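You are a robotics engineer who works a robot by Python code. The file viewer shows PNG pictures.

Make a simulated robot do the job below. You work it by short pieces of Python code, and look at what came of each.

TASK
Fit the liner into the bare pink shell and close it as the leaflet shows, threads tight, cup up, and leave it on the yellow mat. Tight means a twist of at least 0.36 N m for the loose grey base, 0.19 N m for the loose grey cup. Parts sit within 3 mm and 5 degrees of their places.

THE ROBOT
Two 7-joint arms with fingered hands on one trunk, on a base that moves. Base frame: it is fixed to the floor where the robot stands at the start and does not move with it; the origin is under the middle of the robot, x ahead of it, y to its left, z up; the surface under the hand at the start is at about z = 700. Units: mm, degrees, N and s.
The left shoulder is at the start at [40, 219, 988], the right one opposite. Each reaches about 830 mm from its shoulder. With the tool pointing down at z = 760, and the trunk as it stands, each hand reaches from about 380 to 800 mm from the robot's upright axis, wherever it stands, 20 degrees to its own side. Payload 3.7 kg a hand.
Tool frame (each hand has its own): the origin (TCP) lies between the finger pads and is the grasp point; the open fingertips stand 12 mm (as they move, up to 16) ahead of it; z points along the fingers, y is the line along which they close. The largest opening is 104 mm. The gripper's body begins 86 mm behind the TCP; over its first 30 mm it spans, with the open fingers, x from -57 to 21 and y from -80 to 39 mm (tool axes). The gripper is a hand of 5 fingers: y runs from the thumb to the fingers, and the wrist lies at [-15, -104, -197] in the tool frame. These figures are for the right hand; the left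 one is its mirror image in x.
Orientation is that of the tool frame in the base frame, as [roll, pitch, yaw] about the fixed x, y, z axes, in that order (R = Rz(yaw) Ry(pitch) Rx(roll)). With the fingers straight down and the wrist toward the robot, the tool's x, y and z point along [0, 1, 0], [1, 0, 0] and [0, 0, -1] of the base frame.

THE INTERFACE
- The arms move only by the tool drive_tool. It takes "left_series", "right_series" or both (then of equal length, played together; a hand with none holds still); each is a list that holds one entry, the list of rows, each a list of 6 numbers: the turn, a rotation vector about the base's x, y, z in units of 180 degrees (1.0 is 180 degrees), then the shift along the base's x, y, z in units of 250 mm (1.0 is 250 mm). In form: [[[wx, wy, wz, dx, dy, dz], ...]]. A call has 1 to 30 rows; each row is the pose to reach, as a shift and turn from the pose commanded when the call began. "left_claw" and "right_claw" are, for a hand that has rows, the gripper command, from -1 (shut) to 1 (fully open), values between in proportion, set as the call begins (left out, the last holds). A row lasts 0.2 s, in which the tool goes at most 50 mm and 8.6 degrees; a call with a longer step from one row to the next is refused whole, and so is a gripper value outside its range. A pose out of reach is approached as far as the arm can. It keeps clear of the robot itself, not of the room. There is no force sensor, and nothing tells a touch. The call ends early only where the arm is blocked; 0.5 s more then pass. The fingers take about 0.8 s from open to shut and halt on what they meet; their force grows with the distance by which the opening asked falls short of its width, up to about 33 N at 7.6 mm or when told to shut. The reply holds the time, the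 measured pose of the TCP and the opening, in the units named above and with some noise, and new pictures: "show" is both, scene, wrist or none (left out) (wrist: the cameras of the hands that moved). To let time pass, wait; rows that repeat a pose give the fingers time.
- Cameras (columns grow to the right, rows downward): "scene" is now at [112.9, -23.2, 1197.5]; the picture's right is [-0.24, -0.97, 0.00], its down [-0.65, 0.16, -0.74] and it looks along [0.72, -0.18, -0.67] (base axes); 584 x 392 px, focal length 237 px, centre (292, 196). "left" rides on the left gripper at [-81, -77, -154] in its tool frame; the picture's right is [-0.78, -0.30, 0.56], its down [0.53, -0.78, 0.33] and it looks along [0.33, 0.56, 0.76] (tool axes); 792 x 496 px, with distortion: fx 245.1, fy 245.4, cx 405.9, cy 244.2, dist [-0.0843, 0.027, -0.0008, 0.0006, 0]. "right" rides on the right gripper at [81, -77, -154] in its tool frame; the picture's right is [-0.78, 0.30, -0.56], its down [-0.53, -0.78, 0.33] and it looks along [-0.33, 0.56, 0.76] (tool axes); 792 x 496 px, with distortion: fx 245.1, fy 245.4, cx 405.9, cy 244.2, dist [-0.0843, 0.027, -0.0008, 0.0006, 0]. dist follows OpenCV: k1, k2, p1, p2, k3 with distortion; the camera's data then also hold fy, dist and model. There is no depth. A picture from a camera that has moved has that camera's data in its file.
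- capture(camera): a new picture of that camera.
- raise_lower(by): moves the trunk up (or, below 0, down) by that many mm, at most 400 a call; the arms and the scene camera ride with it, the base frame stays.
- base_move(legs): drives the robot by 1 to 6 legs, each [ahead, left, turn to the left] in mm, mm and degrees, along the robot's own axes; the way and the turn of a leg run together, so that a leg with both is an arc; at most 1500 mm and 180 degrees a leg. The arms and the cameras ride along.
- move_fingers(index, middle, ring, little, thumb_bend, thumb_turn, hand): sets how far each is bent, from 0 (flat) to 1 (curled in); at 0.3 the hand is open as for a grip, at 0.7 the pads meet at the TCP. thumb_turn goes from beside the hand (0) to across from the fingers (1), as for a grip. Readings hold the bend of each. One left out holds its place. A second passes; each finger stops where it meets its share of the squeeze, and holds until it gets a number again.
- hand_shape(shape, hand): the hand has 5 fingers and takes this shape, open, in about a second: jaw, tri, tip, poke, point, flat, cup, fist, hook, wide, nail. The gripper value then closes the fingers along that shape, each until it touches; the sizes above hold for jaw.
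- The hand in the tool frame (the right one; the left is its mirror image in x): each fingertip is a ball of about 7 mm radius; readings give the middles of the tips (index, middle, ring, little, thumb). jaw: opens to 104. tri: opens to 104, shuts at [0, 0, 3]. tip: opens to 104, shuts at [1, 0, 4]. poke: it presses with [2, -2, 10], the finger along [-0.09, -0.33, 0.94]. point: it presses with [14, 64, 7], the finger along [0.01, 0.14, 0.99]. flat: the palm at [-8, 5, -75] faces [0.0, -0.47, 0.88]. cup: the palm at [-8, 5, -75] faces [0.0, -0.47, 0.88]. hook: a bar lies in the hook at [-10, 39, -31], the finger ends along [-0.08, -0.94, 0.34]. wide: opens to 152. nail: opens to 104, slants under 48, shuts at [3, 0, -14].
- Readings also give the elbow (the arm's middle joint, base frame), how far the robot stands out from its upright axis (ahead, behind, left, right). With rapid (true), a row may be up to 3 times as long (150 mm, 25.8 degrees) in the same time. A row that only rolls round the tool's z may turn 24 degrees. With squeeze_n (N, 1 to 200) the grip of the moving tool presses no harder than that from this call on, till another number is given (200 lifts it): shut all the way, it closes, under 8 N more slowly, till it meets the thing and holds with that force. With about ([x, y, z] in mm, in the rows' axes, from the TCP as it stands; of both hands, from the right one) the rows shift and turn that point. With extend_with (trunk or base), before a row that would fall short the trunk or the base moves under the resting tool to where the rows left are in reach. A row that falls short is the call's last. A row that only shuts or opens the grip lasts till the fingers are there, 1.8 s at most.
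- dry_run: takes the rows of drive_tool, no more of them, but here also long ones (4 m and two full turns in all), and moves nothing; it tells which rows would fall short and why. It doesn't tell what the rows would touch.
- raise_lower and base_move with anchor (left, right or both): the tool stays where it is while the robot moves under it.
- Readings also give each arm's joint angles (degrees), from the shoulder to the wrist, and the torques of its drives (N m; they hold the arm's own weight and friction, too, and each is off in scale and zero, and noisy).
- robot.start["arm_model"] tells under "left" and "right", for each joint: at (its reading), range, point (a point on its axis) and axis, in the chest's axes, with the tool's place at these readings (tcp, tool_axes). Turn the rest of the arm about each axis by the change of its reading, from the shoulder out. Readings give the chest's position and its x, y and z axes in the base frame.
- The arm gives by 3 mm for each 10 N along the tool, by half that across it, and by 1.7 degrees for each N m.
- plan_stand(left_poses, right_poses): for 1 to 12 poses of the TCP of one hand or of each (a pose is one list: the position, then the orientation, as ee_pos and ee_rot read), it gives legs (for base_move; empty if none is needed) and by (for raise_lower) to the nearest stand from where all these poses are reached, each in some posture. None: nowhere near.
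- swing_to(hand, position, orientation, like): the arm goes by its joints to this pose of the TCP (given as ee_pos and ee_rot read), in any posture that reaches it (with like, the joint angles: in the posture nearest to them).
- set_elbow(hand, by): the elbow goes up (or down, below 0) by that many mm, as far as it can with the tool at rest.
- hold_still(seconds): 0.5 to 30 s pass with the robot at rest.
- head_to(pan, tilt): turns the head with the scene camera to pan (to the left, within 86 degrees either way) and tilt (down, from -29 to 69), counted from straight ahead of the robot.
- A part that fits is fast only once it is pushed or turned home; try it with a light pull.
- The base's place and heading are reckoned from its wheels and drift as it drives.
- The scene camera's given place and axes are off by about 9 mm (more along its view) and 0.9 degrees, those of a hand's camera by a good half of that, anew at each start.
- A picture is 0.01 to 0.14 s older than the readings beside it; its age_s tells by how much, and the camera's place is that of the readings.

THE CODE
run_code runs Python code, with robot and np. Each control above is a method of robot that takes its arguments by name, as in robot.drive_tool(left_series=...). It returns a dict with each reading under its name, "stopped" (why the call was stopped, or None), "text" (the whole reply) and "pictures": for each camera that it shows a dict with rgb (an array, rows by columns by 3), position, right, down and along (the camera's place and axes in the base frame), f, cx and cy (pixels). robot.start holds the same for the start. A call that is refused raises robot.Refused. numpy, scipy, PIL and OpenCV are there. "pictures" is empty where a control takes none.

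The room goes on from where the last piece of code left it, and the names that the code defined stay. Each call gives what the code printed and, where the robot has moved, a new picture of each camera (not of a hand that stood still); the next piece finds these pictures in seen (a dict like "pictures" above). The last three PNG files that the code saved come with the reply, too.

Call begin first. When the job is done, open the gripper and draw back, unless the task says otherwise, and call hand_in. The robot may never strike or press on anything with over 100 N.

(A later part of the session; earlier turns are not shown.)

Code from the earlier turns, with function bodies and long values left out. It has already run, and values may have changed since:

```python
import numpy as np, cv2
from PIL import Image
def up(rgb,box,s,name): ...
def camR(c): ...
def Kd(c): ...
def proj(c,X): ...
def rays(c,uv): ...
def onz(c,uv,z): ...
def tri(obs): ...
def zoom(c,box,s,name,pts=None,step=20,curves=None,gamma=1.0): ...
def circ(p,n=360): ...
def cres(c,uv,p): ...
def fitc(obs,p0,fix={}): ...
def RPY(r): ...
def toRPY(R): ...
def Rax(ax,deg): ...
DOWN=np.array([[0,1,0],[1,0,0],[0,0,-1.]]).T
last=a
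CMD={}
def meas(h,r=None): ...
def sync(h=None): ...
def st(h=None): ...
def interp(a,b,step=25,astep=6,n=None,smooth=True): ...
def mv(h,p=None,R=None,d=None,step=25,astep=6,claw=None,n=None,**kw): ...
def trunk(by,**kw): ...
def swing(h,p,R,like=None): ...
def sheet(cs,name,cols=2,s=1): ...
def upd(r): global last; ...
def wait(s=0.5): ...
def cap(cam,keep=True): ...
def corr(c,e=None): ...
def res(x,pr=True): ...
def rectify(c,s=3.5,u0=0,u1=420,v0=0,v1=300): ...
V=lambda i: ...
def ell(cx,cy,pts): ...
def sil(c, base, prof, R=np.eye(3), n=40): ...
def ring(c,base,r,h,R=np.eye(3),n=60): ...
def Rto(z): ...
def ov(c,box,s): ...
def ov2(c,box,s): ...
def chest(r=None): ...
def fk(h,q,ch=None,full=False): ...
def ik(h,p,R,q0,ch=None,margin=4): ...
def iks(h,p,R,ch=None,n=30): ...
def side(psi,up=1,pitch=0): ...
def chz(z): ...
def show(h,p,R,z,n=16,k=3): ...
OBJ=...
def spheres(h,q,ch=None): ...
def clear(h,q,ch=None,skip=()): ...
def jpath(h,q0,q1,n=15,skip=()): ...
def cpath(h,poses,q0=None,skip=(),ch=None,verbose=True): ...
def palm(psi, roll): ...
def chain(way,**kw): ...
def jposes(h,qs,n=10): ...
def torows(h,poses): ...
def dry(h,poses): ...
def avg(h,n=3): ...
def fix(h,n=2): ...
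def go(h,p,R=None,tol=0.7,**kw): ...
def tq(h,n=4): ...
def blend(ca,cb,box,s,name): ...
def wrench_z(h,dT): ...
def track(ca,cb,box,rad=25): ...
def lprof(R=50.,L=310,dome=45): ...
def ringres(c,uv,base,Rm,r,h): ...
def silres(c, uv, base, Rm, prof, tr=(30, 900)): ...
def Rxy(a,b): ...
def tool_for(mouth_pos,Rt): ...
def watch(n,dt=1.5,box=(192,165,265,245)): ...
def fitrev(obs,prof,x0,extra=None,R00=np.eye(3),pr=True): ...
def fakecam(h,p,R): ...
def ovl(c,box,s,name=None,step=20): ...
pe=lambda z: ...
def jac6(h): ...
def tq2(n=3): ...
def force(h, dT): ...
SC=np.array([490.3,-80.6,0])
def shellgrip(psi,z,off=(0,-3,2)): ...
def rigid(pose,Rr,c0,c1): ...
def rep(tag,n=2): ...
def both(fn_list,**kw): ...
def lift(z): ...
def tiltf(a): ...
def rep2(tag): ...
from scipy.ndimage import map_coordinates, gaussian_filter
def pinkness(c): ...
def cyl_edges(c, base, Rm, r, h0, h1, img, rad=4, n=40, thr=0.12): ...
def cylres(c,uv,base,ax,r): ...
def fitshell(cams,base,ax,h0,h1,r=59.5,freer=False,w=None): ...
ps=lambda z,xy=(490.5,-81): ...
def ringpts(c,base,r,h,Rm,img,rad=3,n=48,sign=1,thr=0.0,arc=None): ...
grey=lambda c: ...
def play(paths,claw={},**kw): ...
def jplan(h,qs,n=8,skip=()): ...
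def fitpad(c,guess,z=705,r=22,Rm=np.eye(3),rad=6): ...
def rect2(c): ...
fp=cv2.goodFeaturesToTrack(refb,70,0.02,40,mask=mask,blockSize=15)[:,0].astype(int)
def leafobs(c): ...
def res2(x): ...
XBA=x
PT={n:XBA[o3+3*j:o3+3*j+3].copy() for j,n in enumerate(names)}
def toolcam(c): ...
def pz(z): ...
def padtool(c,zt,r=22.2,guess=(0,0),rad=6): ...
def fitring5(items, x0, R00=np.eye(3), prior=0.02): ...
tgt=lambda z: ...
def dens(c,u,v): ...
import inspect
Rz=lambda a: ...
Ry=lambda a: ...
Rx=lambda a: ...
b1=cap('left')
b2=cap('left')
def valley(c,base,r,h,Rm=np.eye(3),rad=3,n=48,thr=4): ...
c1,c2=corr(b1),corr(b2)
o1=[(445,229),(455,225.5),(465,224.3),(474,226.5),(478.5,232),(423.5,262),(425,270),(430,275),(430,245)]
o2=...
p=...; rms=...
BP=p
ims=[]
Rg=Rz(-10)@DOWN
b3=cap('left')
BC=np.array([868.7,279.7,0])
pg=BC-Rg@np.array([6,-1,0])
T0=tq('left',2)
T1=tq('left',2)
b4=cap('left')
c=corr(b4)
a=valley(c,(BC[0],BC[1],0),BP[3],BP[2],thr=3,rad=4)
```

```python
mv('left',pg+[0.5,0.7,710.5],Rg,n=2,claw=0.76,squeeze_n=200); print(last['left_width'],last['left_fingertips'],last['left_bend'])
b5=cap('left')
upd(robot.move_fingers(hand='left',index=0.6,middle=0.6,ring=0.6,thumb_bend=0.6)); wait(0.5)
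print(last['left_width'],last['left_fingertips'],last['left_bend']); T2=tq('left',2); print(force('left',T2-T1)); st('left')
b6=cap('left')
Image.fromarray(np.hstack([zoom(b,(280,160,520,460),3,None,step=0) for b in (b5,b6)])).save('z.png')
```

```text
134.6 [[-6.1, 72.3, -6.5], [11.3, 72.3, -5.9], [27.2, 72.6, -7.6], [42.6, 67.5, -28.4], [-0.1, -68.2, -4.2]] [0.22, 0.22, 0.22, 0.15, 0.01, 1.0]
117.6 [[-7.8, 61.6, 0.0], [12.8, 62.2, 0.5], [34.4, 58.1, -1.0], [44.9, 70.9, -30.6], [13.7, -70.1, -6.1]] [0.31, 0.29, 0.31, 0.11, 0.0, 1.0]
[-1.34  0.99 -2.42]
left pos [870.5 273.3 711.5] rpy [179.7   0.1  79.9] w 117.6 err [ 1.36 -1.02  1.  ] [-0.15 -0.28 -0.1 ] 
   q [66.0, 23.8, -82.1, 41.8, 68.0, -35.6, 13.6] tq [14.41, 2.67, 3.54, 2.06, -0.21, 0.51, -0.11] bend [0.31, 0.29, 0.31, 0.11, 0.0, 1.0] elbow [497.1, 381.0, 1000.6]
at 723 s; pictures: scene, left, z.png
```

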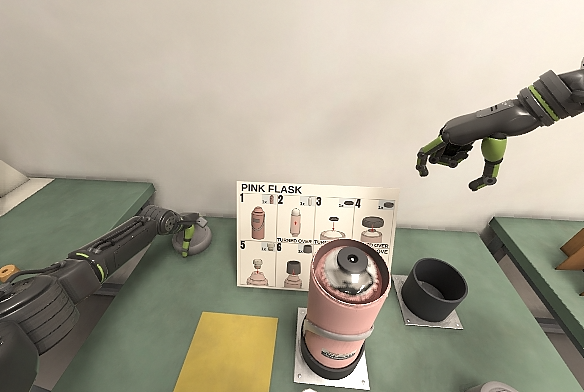

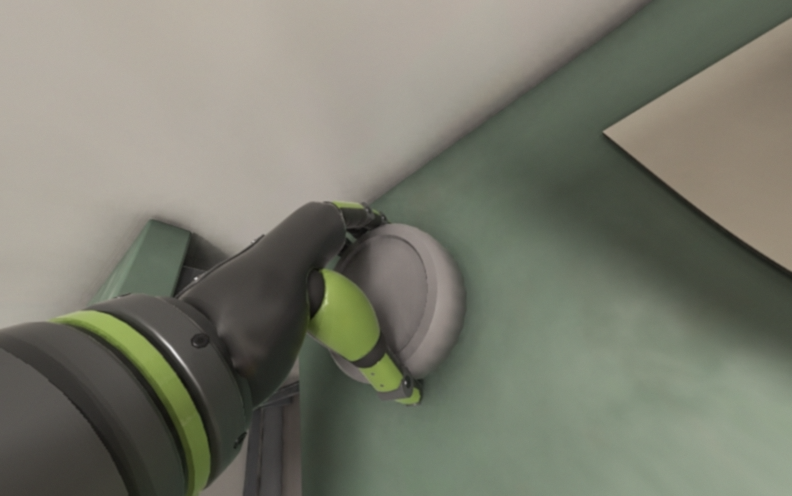

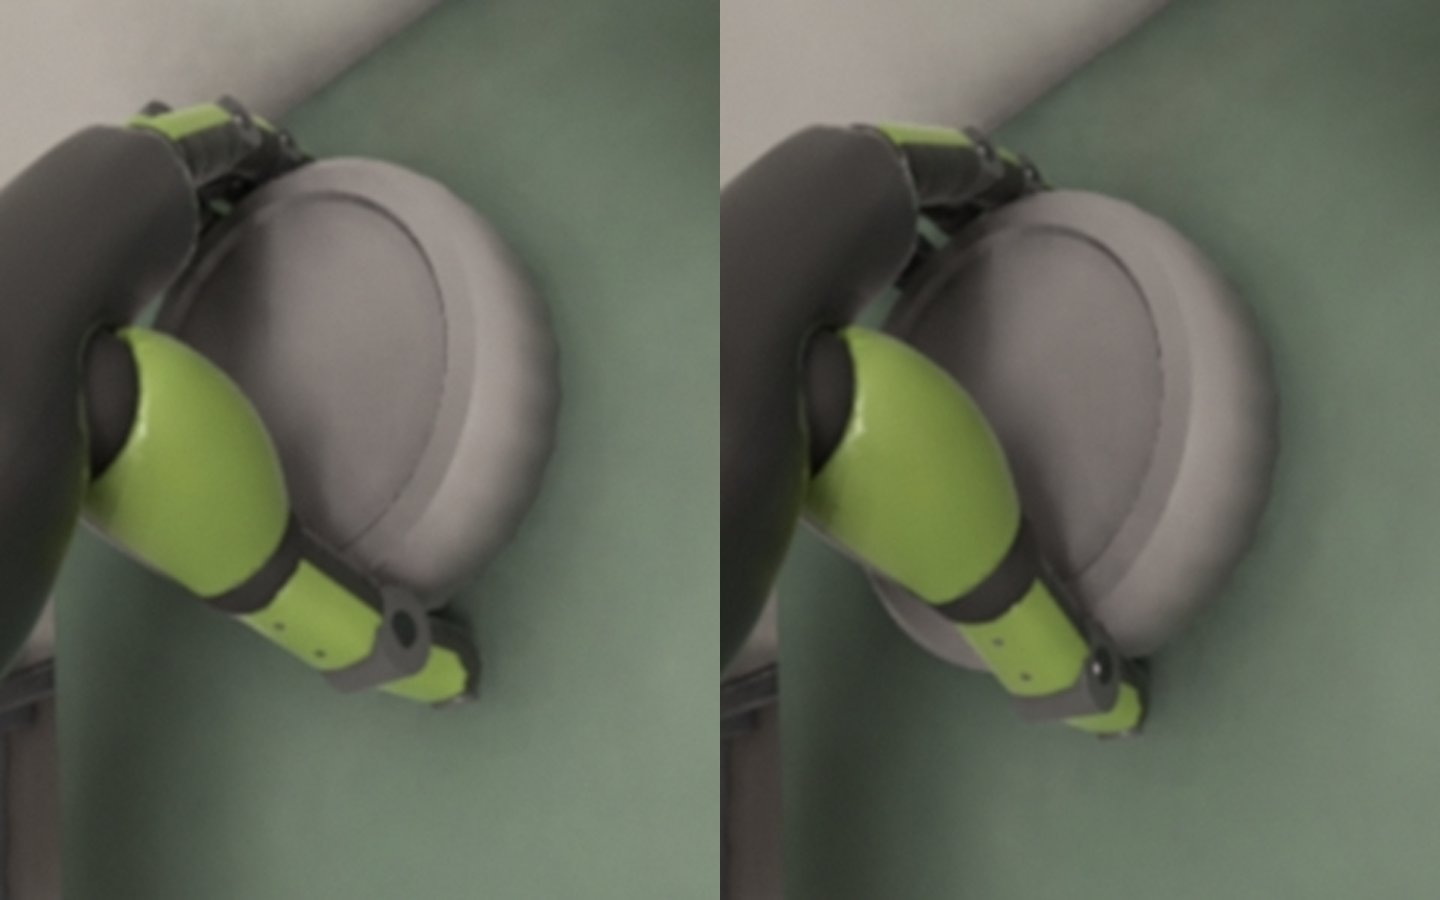

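```python
mv('left',d=[0,0,15],step=4); wait(0.5); b7=cap('left'); print(last['left_width'],last['left_fingertips'])
mv('left',d=[-15,5,45],step=10); wait(1); b8=cap('left'); print(last['left_width'],last['left_fingertips'])
Image.fromarray(np.hstack([zoom(b,(300,190,490,420),4,None,step=20) for b in (b6,b8)])).save('z.png')
```

```text
117.8 [[-7.8, 61.6, 0.0], [12.8, 62.2, 0.5], [34.4, 58.1, -1.0], [44.9, 70.9, -30.6], [13.7, -70.1, -6.1]]
117.8 [[-7.8, 61.6, 0.0], [12.8, 62.2, 0.5], [34.4, 58.1, -1.0], [44.9, 70.9, -30.6], [13.7, -70.1, -6.1]]
at 728 s; pictures: scene, left, z.png
```

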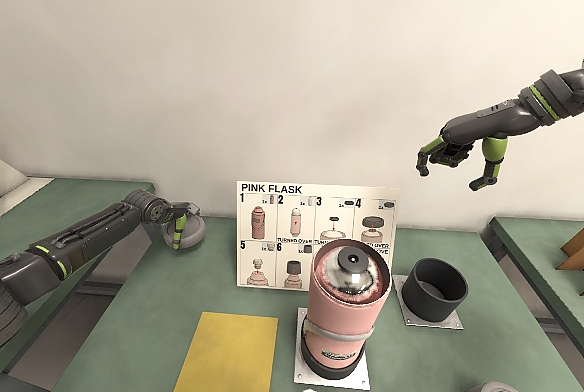

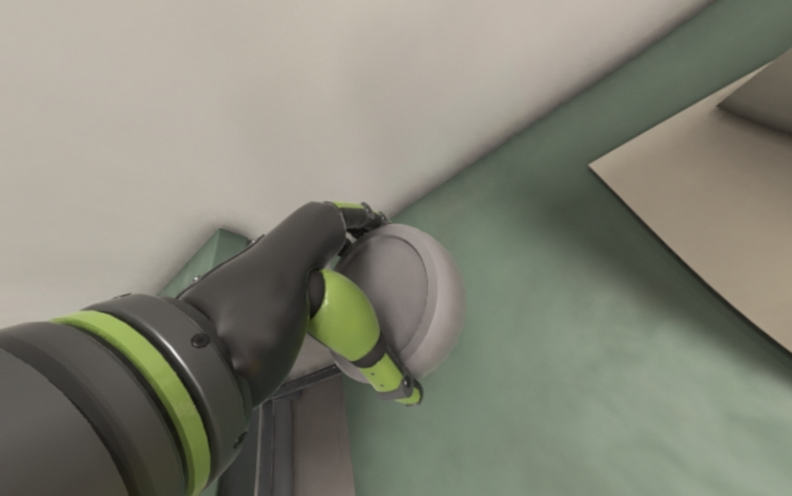

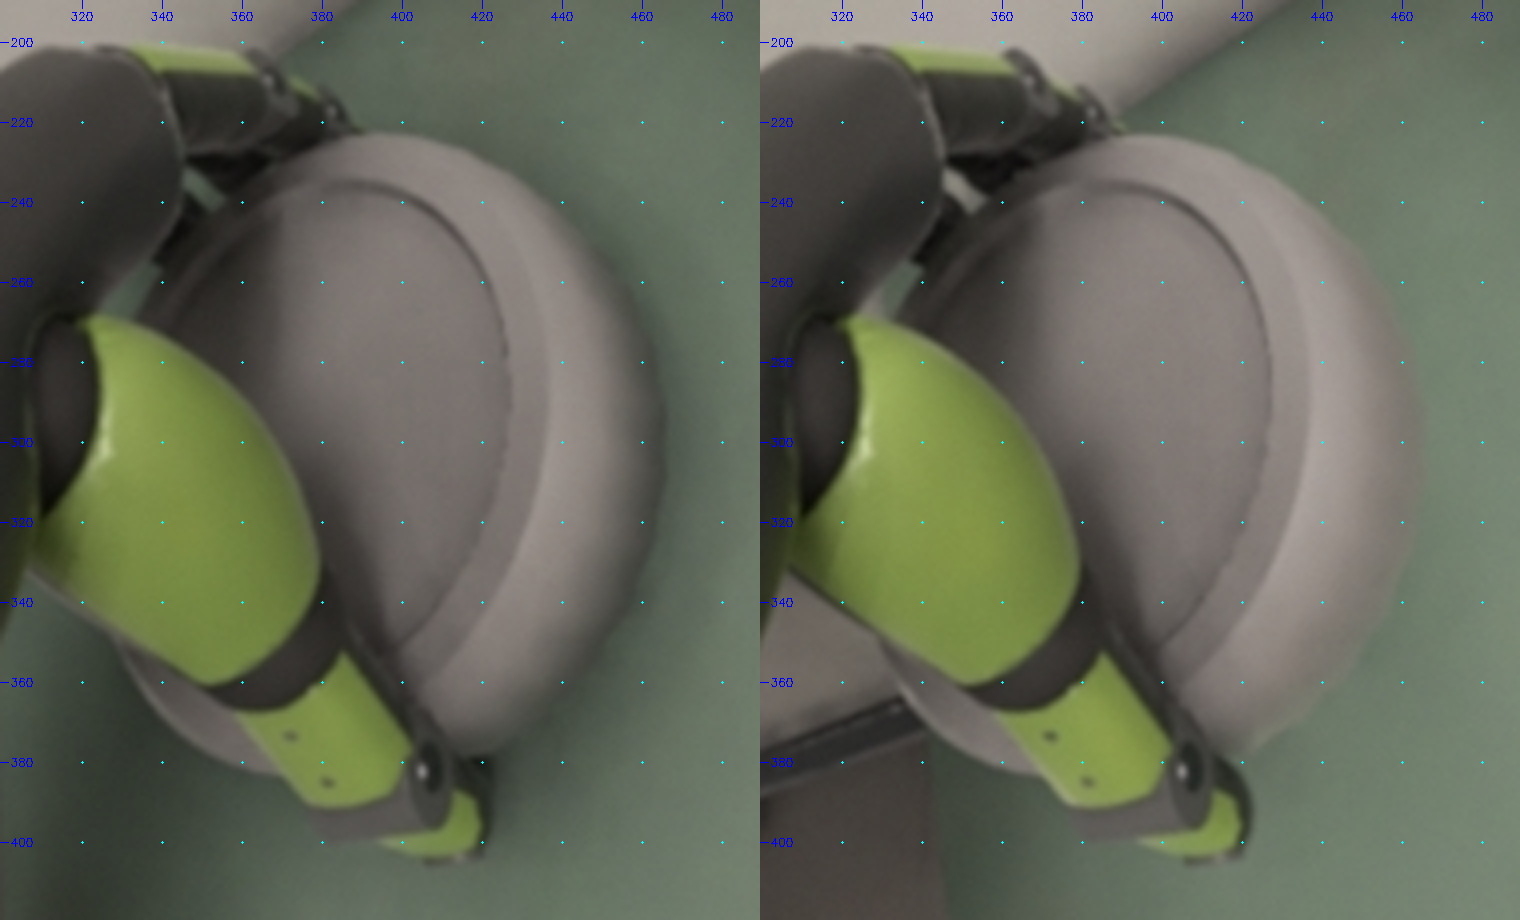

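```python
way=[CMD['left'],((780,320,880),Rg),((690,300,1030),Rg)]
cpath('left',chain(way),skip=('base',))
play({'left':chain(way,step=20)})
trunk(25)
r=upd(robot.base_move(legs=[[-185,-47,0]])); print(r['stopped'],last['robot x, y, heading'],last['stands out'],last['chest position'])
sync(); wait(0.5); st()
cl=cap('left'); cr=cap('right'); cs=cap('scene'); print(last['left_fingertips'])
```

```text
left end q [ 94.  61. -75. 109.  75. -78.  39.] margin (35, 4) ikerr 0.0 {'table': (87, 'fing'), 'leaf': (92, 'cam')}
None [6.6, -1.0, 0.5] [593.0, 356.0, 557.0, 593.0] [1.5, -0.4, 1143.6]
left pos [ 505.2  254.8 1055.3] rpy [-179.8    0.    80.1] w 117.7 err [-0.2  0.  -0.2] [-0.   0.  -0.1] 
   q [95.4, 60.7, -75.7, 109.1, 75.9, -78.1, 38.8] tq [11.03, -0.66, 6.9, 0.46, -0.51, 0.97, -0.09] bend [0.31, 0.29, 0.31, 0.11, 0.0, 1.0] elbow [208.5, 484.1, 1168.4]
right pos [ 402.8 -326.3 1113.8] rpy [179.9  -0.1 140.5] w 62.6 err [0.  0.1 0.1] [-0.15  0.13  0.2 ] 
   q [75.7, 75.7, -39.3, 105.9, 108.9, -90.6, -15.2] tq [9.19, 3.25, 3.82, -1.23, 0.14, 0.75, -0.03] bend [0.49, 0.93, 0.95, 0.96, 0.38, 1.0] elbow [133.8, -523.3, 1133.8]
[[-7.8, 61.6, 0.0], [12.8, 62.2, 0.5], [34.4, 58.1, -1.0], [44.9, 70.9, -30.6], [12.5, -70.8, -4.9]]
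at 735 s; pictures: scene, right, left
```

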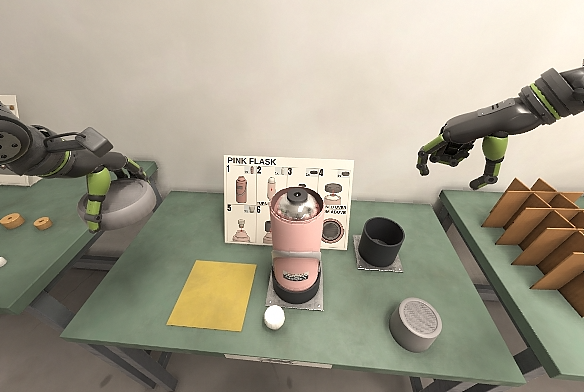

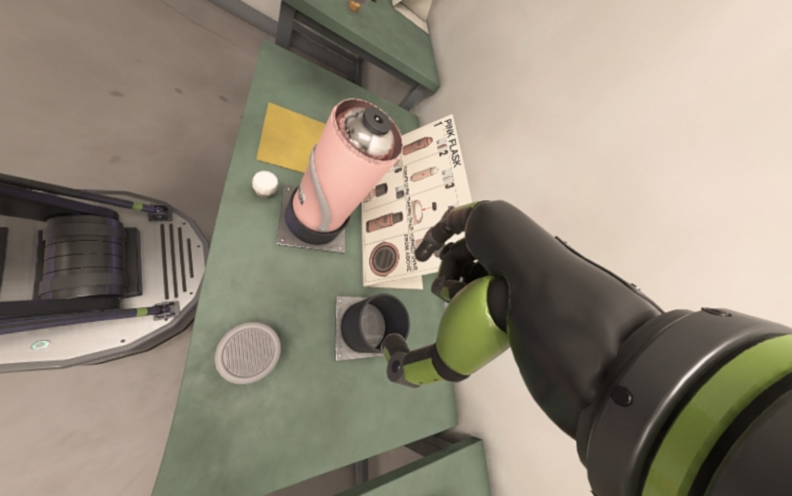

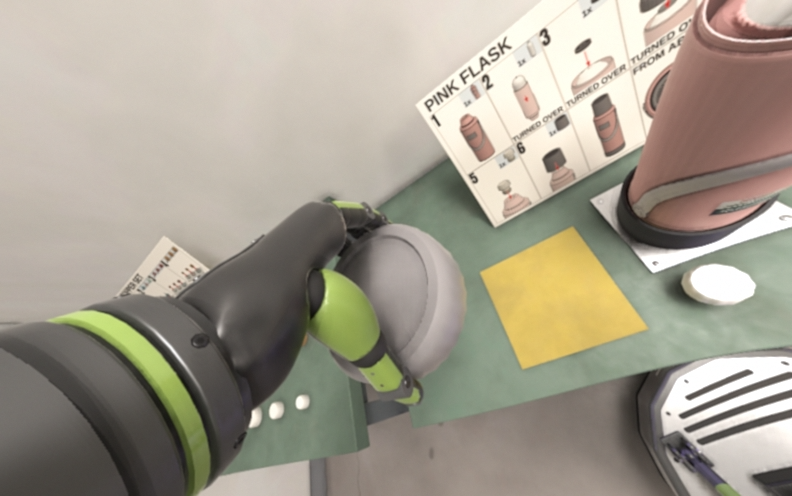

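```python
print(type(XBA), len(XBA), len(fp))
try: print(list(XBA.items())[:2])
except: print(XBA[:2])
cams=[]
for i in range(2):
    cams+= [cap('left'),cap('right')]; wait(0.5)
cams.append(cap('scene'))
for c in cams:
    ob=leafobs(c); cc=corr(c)
    if ob:
        e=np.array([uv-proj(cc,XBA[k])[0] for k,uv in ob if (k in XBA if isinstance(XBA,dict) else True)])
        print(c['cam'],len(ob),e.mean(0),e.std(0))
c=corr(cams[0]); zoom(c,(460,200,792,400),4,'z.png',pts=proj(c,[PT[k] for k in ('m1','m2','m3','m4','BL')]),curves=[ring(c,(491,-81.5,0),70,755)])
c=corr(cams[1]); zoom(c,(230,80,430,280),5,'z2.png',pts=proj(c,[PT[k] for k in ('m1','m2','m3','m4','BL')]),curves=[ring(c,(489.5,-80.5,0),57.5,1022)])
```

```text
<class 'numpy.ndarray'> 636 69
[-9.17  2.3 ]
left 57 [-247.74 -344.25] [52.47 44.34]
right 11 [290.4  -59.15] [15.15 28.61]
left 57 [-247.52 -344.38] [52.53 44.38]
right 11 [290.33 -59.18] [15.17 28.63]
at 736 s; pictures: scene, z.png, z2.png
```

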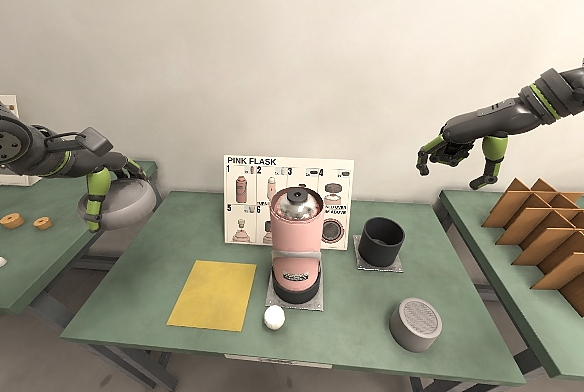

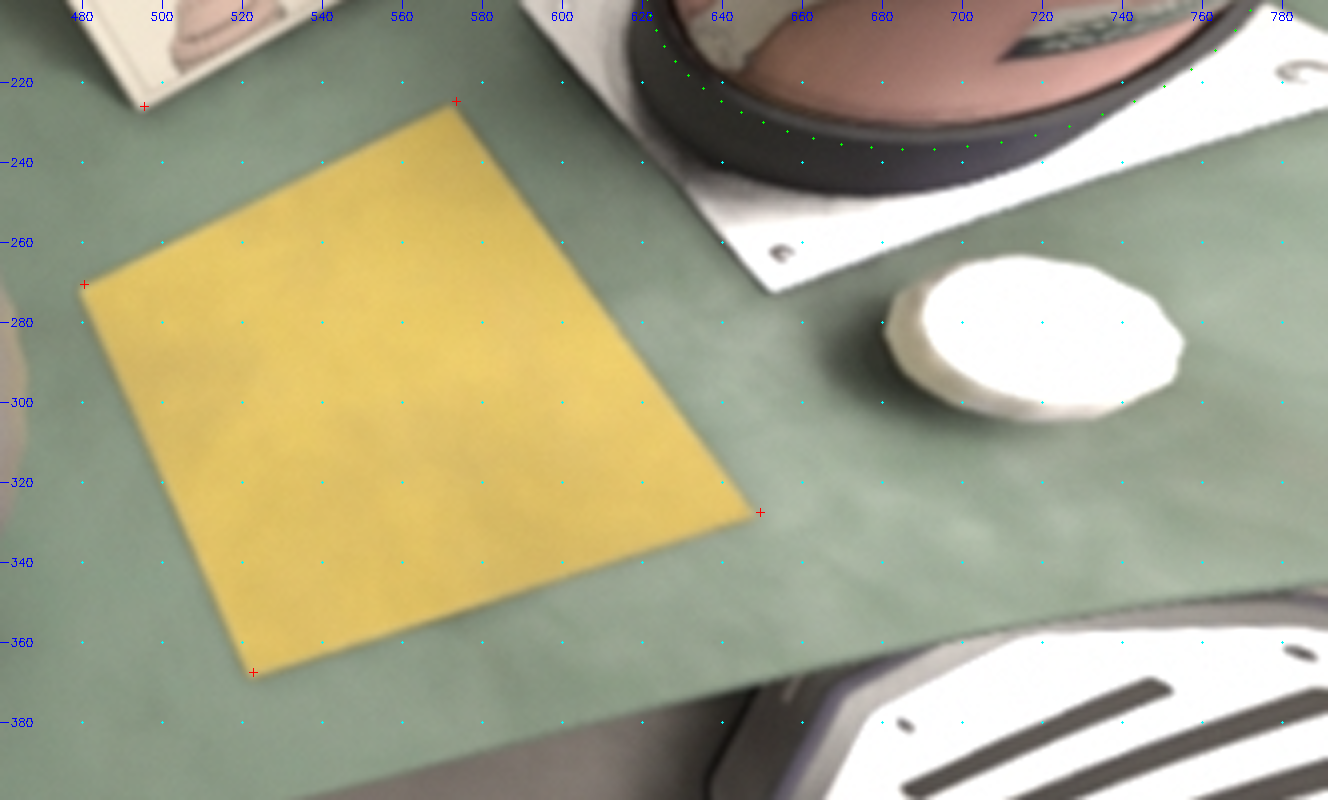

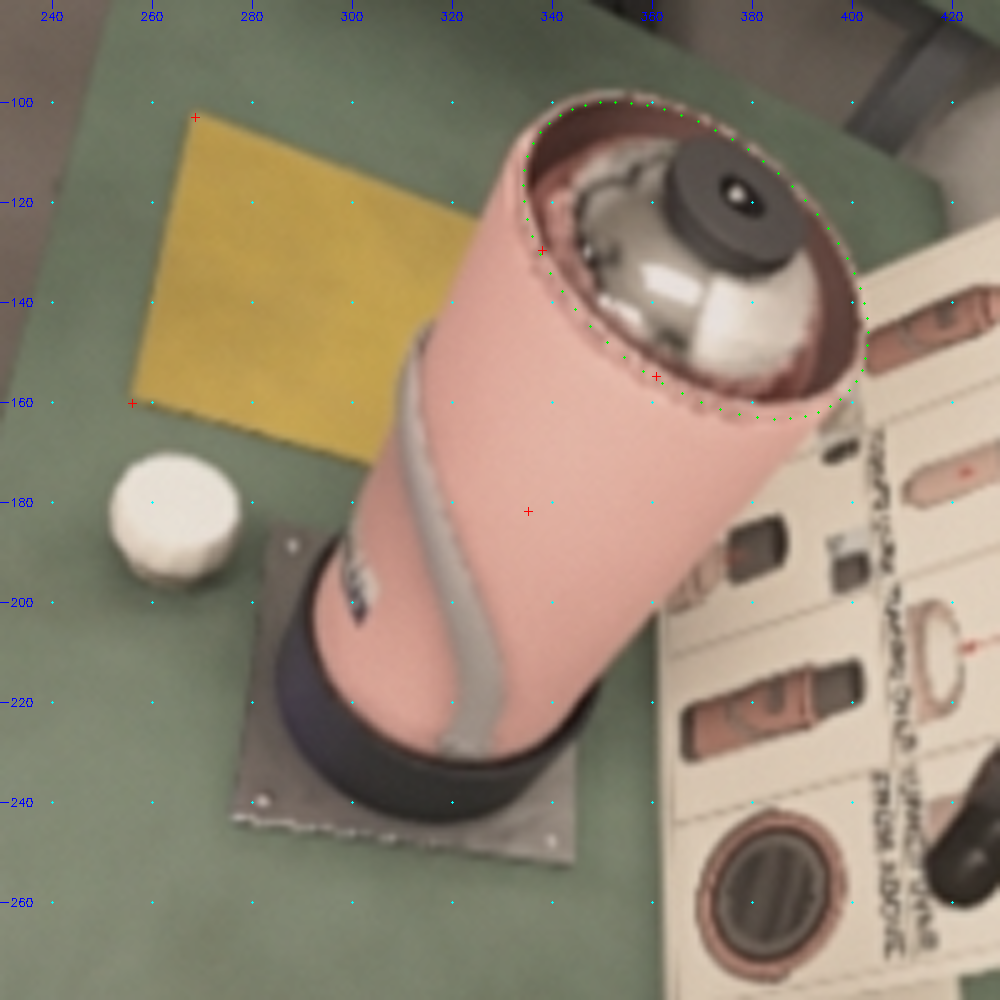

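```python
def baseinhand(c,x0=(8,-4,-21),name=None,ret=False):
    ct=toolcam(c); x=np.array(x0,float); Rm=np.diag([1,-1,-1.])
    for it in range(3):
        a=valley(ct,x,46.9,0,Rm,thr=2.5,rad=3,n=90)
        a=a[(a[:,0]>385)&(a[:,1]<345)]
        # outer silhouette against the table
        x,Rm,rms=fitring5([(ct,a,46.9,0)],np.r_[x,0,0],R00=np.diag([1,-1,-1.]),prior=np.array([.02,.02,.3,1,1]))
    if name: zoom(ct,(300,190,490,420),4,name,pts=a,curves=[ring(ct,x,46.9,0,Rm),ring(ct,x,61,-8,Rm),ring(ct,x,61,-30.5,Rm)])
    return x,Rm[:,2],rms,len(a)
for c in (b6,b8,cams[0],cams[2]): print(baseinhand(c))
baseinhand(cams[0],name='z.png')
print(track(b6,cams[0],(385,230,432,290),5))
q=np.array(last['left_joint angles'])
off=np.array([8,-4,0])
def lp(psi,z,c=(490,-80.5),off=off): 
    R=Rz(psi)@DOWN; return np.array([c[0],c[1],z])-R@off,R
q0=cpath('left',chain([CMD['left'],lp(-30,1100)]))
for rng in (range(-30,91,15),range(-30,-211,-15)):
    q=q0
    for psi in rng:
        q,e=ik('left',*lp(psi,1028),q); P_,R_,pts,axs=fk('left',q,None,True); print(psi,np.round(q),round(e,3),np.round(pts[3]),np.round(pts[5]))
```

```text
(array([ 11.32,  -1.86, -21.45]), array([ 0.01,  0.03, -1.  ]), np.float64(0.24135424849445938), 28)
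(array([ 11.09,  -2.2 , -21.78]), array([ 0.01,  0.05, -1.  ]), np.float64(0.32714889927078666), 31)
(array([ 11.33,  -1.69, -21.26]), array([-0.01,  0.04, -1.  ]), np.float64(0.10832902188441937), 30)
(array([ 11.21,  -1.87, -21.48]), array([-0.  ,  0.04, -1.  ]), np.float64(0.1997183571680805), 30)
[0.83 0.23 0.96]
left end q [103.   9. -77.  88.  74. -81.  50.] margin (32, 2) ikerr 0.0 {'shell': (50, 'fing')}
-30 [ 96.  11. -82.  93.  67. -76.  55.] 0.001 [ 352.  261. 1181.] [ 406.  -24. 1225.]
-15 [ 98.   7. -84.  92.  64. -84.  71.] 0.001 [ 353.  241. 1190.] [ 395.  -48. 1225.]
0 [100.   3. -86.  89.  63. -92.  84.] 0.0 [ 353.  216. 1197.] [ 390.  -73. 1225.]
15 [ 100.   -2.  -86.   83.   63. -100.   96.] 0.0 [ 351.  190. 1200.] [ 391. -100. 1225.]
30 [ 100.   -7.  -87.   76.   64. -107.  107.] 0.0 [ 347.  163. 1200.] [ 400. -125. 1225.]
45 [ 107.  -12.  -96.   67.   77. -107.  118.] 0.001 [ 333.  136. 1229.] [ 414. -147. 1225.]
60 [ 111.  -18. -105.   57.   90. -108.  127.] 0.001 [ 317.  105. 1246.] [ 434. -164. 1225.]
75 [ 113.  -18. -110.   55.  100. -108.  138.] 0.079 [ 314.  105. 1254.] [ 447. -155. 1228.]
90 [ 115.  -18. -114.   52.  110. -108.  150.] 0.146 [ 312.  106. 1260.] [ 462. -145. 1231.]
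-30 [ 96.  11. -82.  93.  67. -76.  55.] 0.001 [ 352.  261. 1181.] [ 406.  -24. 1225.]
-45 [ 95.  13. -81.  92.  74. -70.  36.] 0.001 [ 351.  275. 1171.] [ 424.   -4. 1225.]
-60 [ 93.  14. -78.  89.  83. -67.  16.] 0.001 [ 351.  280. 1162.] [ 446.   10. 1225.]
-75 [ 91.  13. -76.  83.  93. -68.  -6.] 0.001 [ 352.  277. 1153.] [ 471.   18. 1225.]
-90 [ 89.  11. -73.  76. 102. -73. -26.] 0.0 [ 354.  264. 1146.] [ 497.   20. 1225.]
-105 [ 89.   7. -71.  67. 108. -81. -45.] 0.001 [ 356.  243. 1144.] [ 523.   15. 1225.]
-120 [ 90.   2. -70.  56. 112. -90. -63.] 0.001 [ 357.  214. 1148.] [ 546.    3. 1225.]
-135 [  91.   -5.  -70.   43.  114. -101.  -80.] 0.001 [ 354.  177. 1157.] [ 566.  -14. 1225.]
-150 [ 101.  -14. -100.   25.  141. -107. -105.] 0.0 [ 339.  128. 1197.] [ 580.  -36. 1225.]
-165 [ 101.  -14. -102.   25.  141. -107. -118.] 0.15 [ 339.  128. 1197.] [ 582.  -35. 1221.]
-180 [ 102.  -14. -106.   25.  141. -107. -133.] 0.287 [ 339.  129. 1198.] [ 583.  -33. 1219.]
-195 [ 102.  -14. -110.   25.  141. -107. -149.] 0.405 [ 338.  129. 1202.] [ 584.  -30. 1219.]
-210 [ 106.  -14. -121.   25.  152. -107. -149.] 0.58 [ 335.  131. 1219.] [ 586.  -20. 1235.]
at 736 s; pictures: z.png
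```

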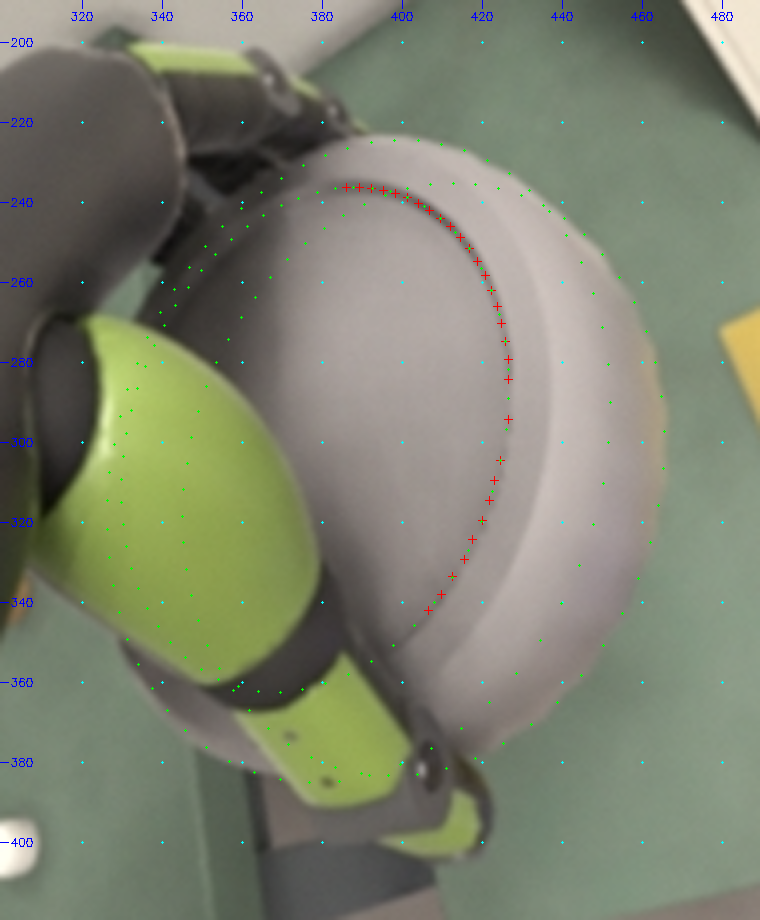

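```python
print(SC)
del OBJ['base']
qg=np.array([41,56,-75,110,44,15,-79.])
g=shellgrip(22,922,(0,-2,2)); print(g[0])
qg,e=ik('right',*g,qg); print(np.round(qg),e)
pre=(g[0]-g[1][:,2]*100,g[1]); qp,e=ik('right',*pre,qg); print(np.round(qp),e,pre[0],clear('right',qp))
pre2=(pre[0]+[0,-60,60],Rz(5)@g[1]); qp2,e=ik('right',*pre2,qp); print(np.round(qp2),e,pre2[0],clear('right',qp2))
path=jplan('right',[qp2,qp])
```

```text
[490.3 -80.6   0. ]
[487.7  -79.49 922.  ]
[ 43.  58. -74. 114.  45.  13. -78.] 1.880445986479587e-05
[ 23.  72. -64. 129.  49.  18. -89.] 7.196802977213502e-05 [ 394.98 -116.96  922.  ] {'table': (109, 'cam'), 'leaf': (248, 'thumb'), 'shell': (60, 'thumb'), 'cup': (49, 'cam'), 'stopper': (158, 'fing'), 'lholder': (187, 'thumb')}
[ 43.  88. -75. 128.  28.  30. -55.] 2.139352753228987e-05 [ 394.98 -176.96  982.  ] {'table': (169, 'cam'), 'leaf': (261, 'thumb'), 'shell': (68, 'fing'), 'cup': (85, 'cam'), 'stopper': (232, 'fing'), 'lholder': (192, 'cam')}
[[535, -325, 1017], [395, -177, 982], [400, -147, 954], [395, -117, 922]]
   {'shell': (12, 'fing'), 'cup': (85, 'cam')}
   {'table': (109, 'cam'), 'shell': (56, 'fing'), 'cup': (48, 'cam')}
right end q [ 38.  73. -81. 129.  59.  22. -98.] margin (15, 4) ikerr 0.001 {'shell': (12, 'fing'), 'cup': (48, 'cam')}
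at 736 s; pictures: none, as the robot has not moved
```

```python
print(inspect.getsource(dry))
w1=((400,-270,1020),g[1]); q1,e=ik('right',*w1,qp2); print(np.round(q1),e)
path=jplan('right',[q1,qp2,qp])
print('cart'); path2=chain([CMD['right'],w1,pre2,pre],step=20,astep=5); cpath('right',path2)
q=np.array(last['right_joint angles'])
for k,(p,R) in enumerate(path):
    q,e=ik('right',p,R,q)
    if k%4==0: print(k,np.round(p),np.round(q))
print(dry('right',path))
```

```text
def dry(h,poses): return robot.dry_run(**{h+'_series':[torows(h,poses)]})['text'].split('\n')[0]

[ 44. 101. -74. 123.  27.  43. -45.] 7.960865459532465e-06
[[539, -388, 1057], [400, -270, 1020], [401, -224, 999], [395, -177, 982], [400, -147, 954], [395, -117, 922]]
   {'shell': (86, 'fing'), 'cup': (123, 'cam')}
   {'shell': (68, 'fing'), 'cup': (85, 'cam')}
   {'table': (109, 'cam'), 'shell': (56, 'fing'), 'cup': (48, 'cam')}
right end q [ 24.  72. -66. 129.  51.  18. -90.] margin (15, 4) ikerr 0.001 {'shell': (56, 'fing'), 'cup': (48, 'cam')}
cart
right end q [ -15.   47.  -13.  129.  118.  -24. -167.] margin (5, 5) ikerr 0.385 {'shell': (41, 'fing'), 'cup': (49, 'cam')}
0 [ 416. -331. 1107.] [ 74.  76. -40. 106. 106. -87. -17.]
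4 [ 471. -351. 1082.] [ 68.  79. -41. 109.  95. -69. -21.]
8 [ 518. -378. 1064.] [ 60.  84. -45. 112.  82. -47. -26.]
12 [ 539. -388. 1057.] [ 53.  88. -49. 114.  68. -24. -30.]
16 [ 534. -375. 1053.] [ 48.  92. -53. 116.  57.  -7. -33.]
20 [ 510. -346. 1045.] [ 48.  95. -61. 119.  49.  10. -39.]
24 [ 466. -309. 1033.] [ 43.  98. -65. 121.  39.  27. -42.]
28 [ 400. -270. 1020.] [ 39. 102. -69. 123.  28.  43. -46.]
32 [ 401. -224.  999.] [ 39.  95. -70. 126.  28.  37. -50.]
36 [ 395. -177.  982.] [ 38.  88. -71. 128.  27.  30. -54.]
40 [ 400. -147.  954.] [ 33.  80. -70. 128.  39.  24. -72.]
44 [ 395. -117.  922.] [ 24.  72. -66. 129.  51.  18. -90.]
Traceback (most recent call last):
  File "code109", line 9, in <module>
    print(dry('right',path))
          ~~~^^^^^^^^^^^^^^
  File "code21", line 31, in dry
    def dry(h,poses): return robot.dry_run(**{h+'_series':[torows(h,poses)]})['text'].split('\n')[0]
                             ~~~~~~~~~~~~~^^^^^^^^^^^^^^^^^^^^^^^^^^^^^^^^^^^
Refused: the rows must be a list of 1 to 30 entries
at 736 s; pictures: none, as the robot has not moved
```

```python
print(dry('right',path[1::2]))
upd(robot.hand_shape(shape='wide',hand='right'))
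play({'right':path[:29]},{'right':1},squeeze_n=200); st('right')
```

```text
every row is in reach
right pos [ 400.6 -269.6 1019.2] rpy [ 84.1  89.7 106. ] w 151.8 err [ 0.51  0.44 -0.76] [ 0.29  0.08 -0.1 ] 
   q [42.2, 101.6, -72.2, 123.2, 27.8, 43.1, -45.6] tq [4.32, 9.64, 4.49, 0.56, 0.5, 0.88, 0.09] bend [0.14, 0.16, 0.13, 0.0, 0.0, 1.0] elbow [17.5, -535.9, 1181.8]
at 744 s; pictures: scene, right
```

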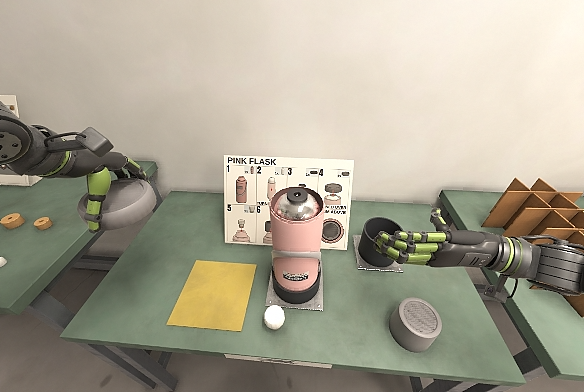

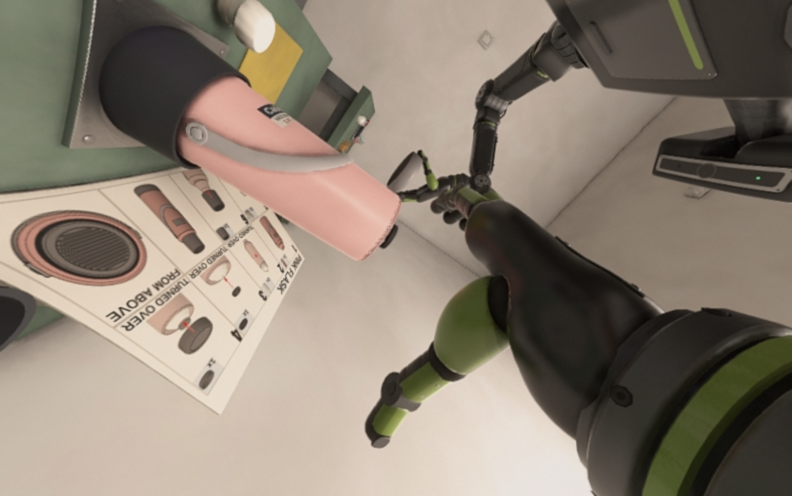

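```python
way=[CMD['left'],lp(-15,1130,(495,100)),lp(-20,1130,(480,-120))]
cpath('left',chain(way)); play({'left':chain(way,step=20)}); wait(0.5); st('left')
u1=cap('right'); l1=cap('left')
c=corr(u1); pl,Rl=meas('left'); X=pl+Rl@np.array([11,-2,9]); u=proj(c,X)[0]; print(X,u)
zoom(c,(u[0]-70,u[1]-70,u[0]+70,u[1]+70),7,'z.png',curves=[ring(c,X,61.5,0)],gamma=0.7)
```

```text
left end q [108.  -0. -78.  80.  74. -87.  60.] margin (23, 2) ikerr 0.0 {'shell': (88, 'fing')}
left pos [ 482.3 -131.2 1129. ] rpy [179.9   0.   70. ] w 117.4 err [ 1.28 -2.31 -1.  ] [-0.03 -0.09 -0.  ] 
   q [107.9, -0.3, -77.0, 80.0, 73.0, -87.3, 60.5] tq [13.87, 2.72, 6.2, 0.3, -0.65, 0.7, -0.09] bend [0.31, 0.29, 0.31, 0.11, 0.0, 1.0] elbow [340.4, 201.9, 1244.4]
[ 484.2  -120.18 1120.  ] [427.68 276.02]
at 750 s; pictures: scene, left, z.png
```

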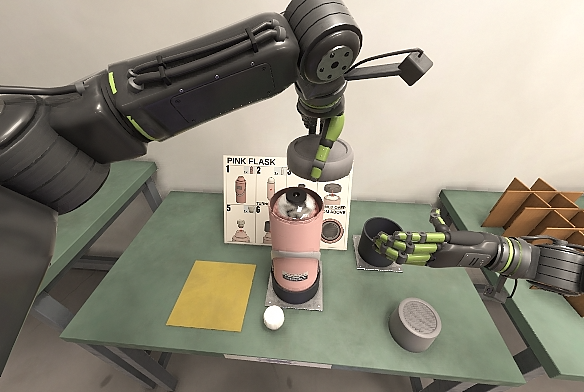

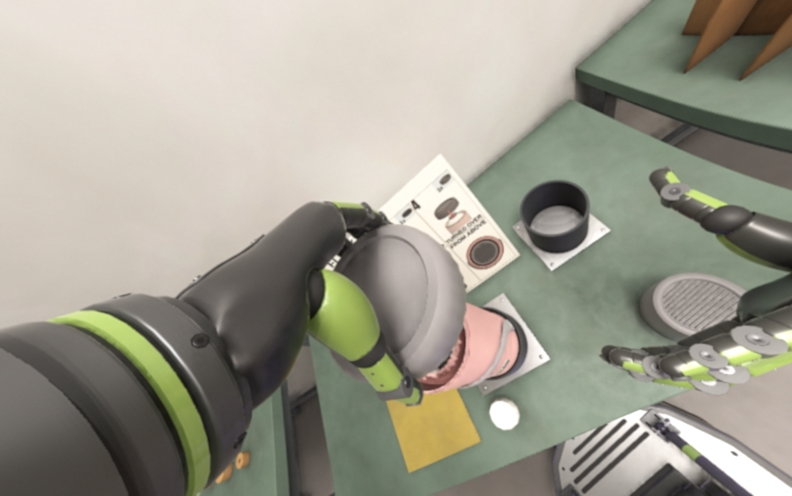

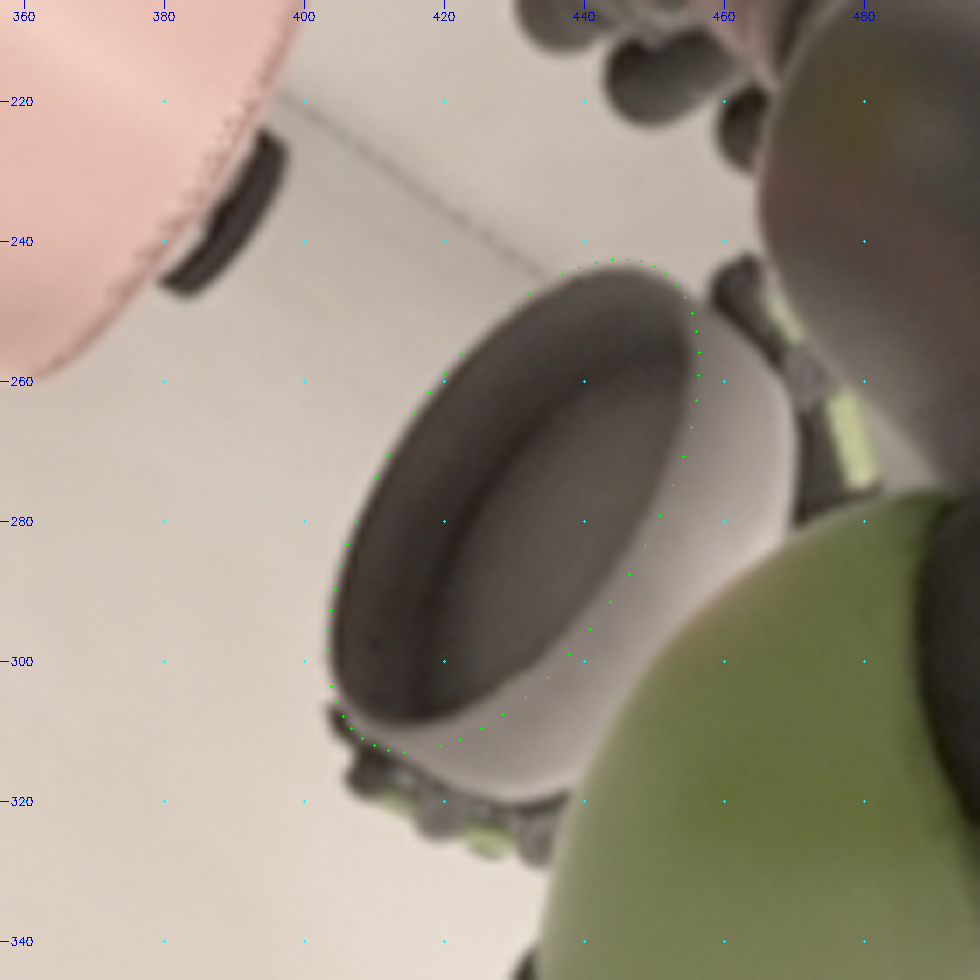

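```python
off=np.array([11,-2,0])
def lp(psi,z,c=(490,-80.5)): 
    R=Rz(psi)@DOWN; return np.array([c[0],c[1],z])-R@off,R
OBS=[]
def snapR():
    pl,Rl=avg('left',2); c=cap('right'); OBS.append((c,pl,Rl)); return c
snapR()
for psi in (-70,-115):
    tgt=lp(psi,1110,(470,-120)); p0=CMD['left']
    path=interp(p0,tgt,step=15,astep=7); cpath('left',path); play({'left':path}); snapR()
st('left'); print(last['left_fingertips'])
ims=[]
for c,pl,Rl in OBS:
    c=corr(c); X=pl+Rl@np.array([11,-2,9]); u=proj(c,X)[0]
    ims.append(zoom(c,(u[0]-55,u[1]-55,u[0]+55,u[1]+55),5,None,curves=[ring(c,X,59.5,0)],gamma=0.7))
Image.fromarray(np.hstack([i[:545,:545] for i in ims])).save('z.png')
```

```text
left end q [ 97.   6. -68.  80.  90. -76.   5.] margin (24, 2) ikerr 0.001 {'shell': (68, 'thumb')}
left end q [ 95.  -4. -61.  54. 108. -94. -51.] margin (19, 2) ikerr 0.001 {'shell': (68, 'thumb')}
left pos [ 457.7 -119.7 1109.8] rpy [180.    0.1 -24.8] w 117.6 err [-1.49 -2.54 -0.2 ] [0.04 0.09 0.2 ] 
   q [98.6, -2.0, -69.1, 55.2, 115.8, -89.6, -51.5] tq [15.1, 1.32, 5.61, 2.27, 0.58, 0.82, -0.05] bend [0.31, 0.29, 0.31, 0.11, 0.0, 1.0] elbow [352.7, 190.2, 1201.8]
[[-7.8, 61.6, 0.0], [12.8, 62.2, 0.5], [35.7, 57.5, -1.2], [44.9, 70.9, -30.6], [12.5, -70.8, -4.9]]
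at 757 s; pictures: scene, left, z.png
```

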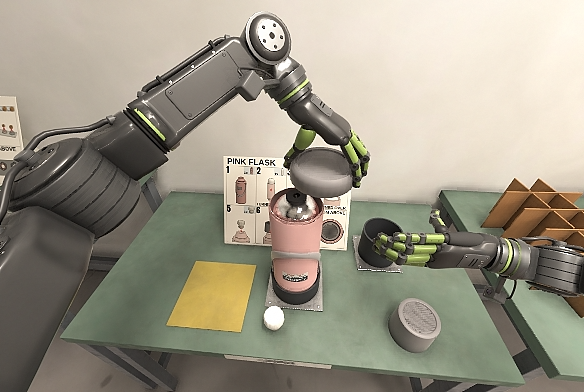

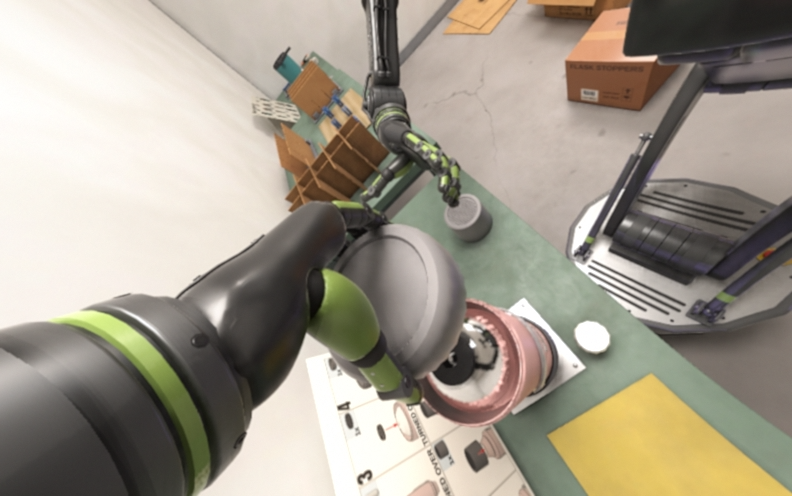

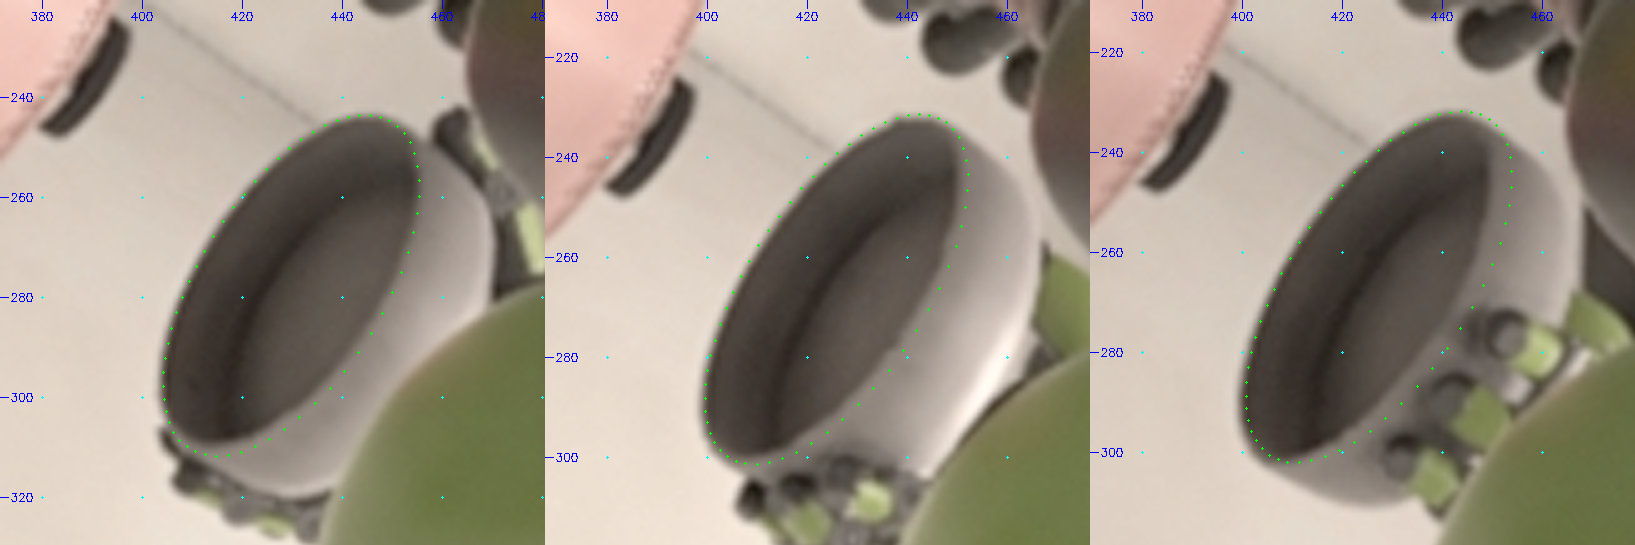

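```python
def intool(c,p,R):
    c=dict(corr(c)); c.update(position=R.T@(c['position']-p),right=R.T@c['right'],down=R.T@c['down'],along=R.T@c['along']); return c
F=np.diag([1,-1,-1.])
x=np.array([11,-2,10.]); Rm=F; rr=58.
for it in range(3):
    items=[]
    for c,pl,Rl in OBS:
        ct=intool(c,pl,Rl); g_=cv2.GaussianBlur(c['rgb'].astype(np.float32).mean(2),(0,0),0.5)
        a=ringpts(ct,x,rr,0,Rm,g_,rad=3.5,n=72,sign=1,thr=6); 
        # near side (inner edge) and far side (outer edge)
        P3=circ([0,0,0,rr],360)@Rm.T+x; uv=proj(ct,P3); j=np.linalg.norm(a[:,None]-uv[None],axis=2).argmin(1)
        v=(ct['position']-x); v[2]=0; v/=np.linalg.norm(v); s=(P3[j]-x)@v/rr
        items.append((ct,a[s>0.2],a[s<-0.1]))
    best=[]
    for ri in (55,56,57,58):
        for ro in (57.5,58.5,59.5,60.5):
            I=[(ct,n_,ri,0) for ct,n_,f_ in items]+[(ct,f_,ro,0) for ct,n_,f_ in items]
            xx,RR,rms=fitring5(I,np.r_[x,0,0],R00=F); best.append((rms,ri,ro,xx,RR))
    best.sort(key=lambda t:t[0]); rms,ri,ro,x,Rm=best[0]
    print([(round(b[0],2),b[1],b[2],np.round(b[3],1).tolist(),np.round(np.degrees(b[4][:2,2]),1).tolist()) for b in best[:4]])
ims=[]
for ct,n_,f_ in items:
    u=proj(ct,x)[0]; ims.append(zoom(ct,(u[0]-55,u[1]-55,u[0]+55,u[1]+55),5,None,pts=np.r_[n_,f_][::2],curves=[ring(ct,x,ro,0,Rm),ring(ct,x,ri,0,Rm),ring(ct,x,61,22,Rm)],gamma=0.7))
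Image.fromarray(np.hstack([i[:545,:545] for i in ims])).save('z.png')
l2=cap('left'); print(baseinhand(l2)); ct=toolcam(l2)
zoom(ct,(300,190,490,420),4,'z2.png',curves=[ring(ct,x,46.9,30.5,Rm),ring(ct,x,61,22,Rm),ring(ct,x,ro,0,Rm)])
```

```text
[(np.float64(0.76), 58, 59.5, [11.5, -3.1, 9.8], [-0.4, 1.6]), (np.float64(0.76), 58, 60.5, [11.6, -3.3, 9.4], [-0.6, 1.7]), (np.float64(0.77), 58, 58.5, [11.3, -3.0, 10.2], [-0.2, 1.5]), (np.float64(0.82), 58, 57.5, [11.1, -2.9, 10.6], [0.0, 1.3])]
[(np.float64(0.66), 58, 59.5, [11.6, -3.3, 9.8], [-0.4, 1.6]), (np.float64(0.67), 58, 60.5, [11.7, -3.4, 9.4], [-0.6, 1.8]), (np.float64(0.68), 58, 58.5, [11.4, -3.2, 10.2], [-0.2, 1.5]), (np.float64(0.73), 58, 57.5, [11.2, -3.2, 10.6], [0.0, 1.4])]
[(np.float64(0.66), 58, 59.5, [11.6, -3.3, 9.8], [-0.4, 1.6]), (np.float64(0.67), 58, 60.5, [11.7, -3.4, 9.4], [-0.7, 1.8]), (np.float64(0.68), 58, 58.5, [11.4, -3.2, 10.2], [-0.2, 1.5]), (np.float64(0.72), 58, 57.5, [11.2, -3.2, 10.5], [0.0, 1.4])]
(array([ 12.26,   0.05, -20.87]), array([-0.07,  0.03, -1.  ]), np.float64(0.07757028705210357), 21)
at 757 s; pictures: z.png, z2.png
```

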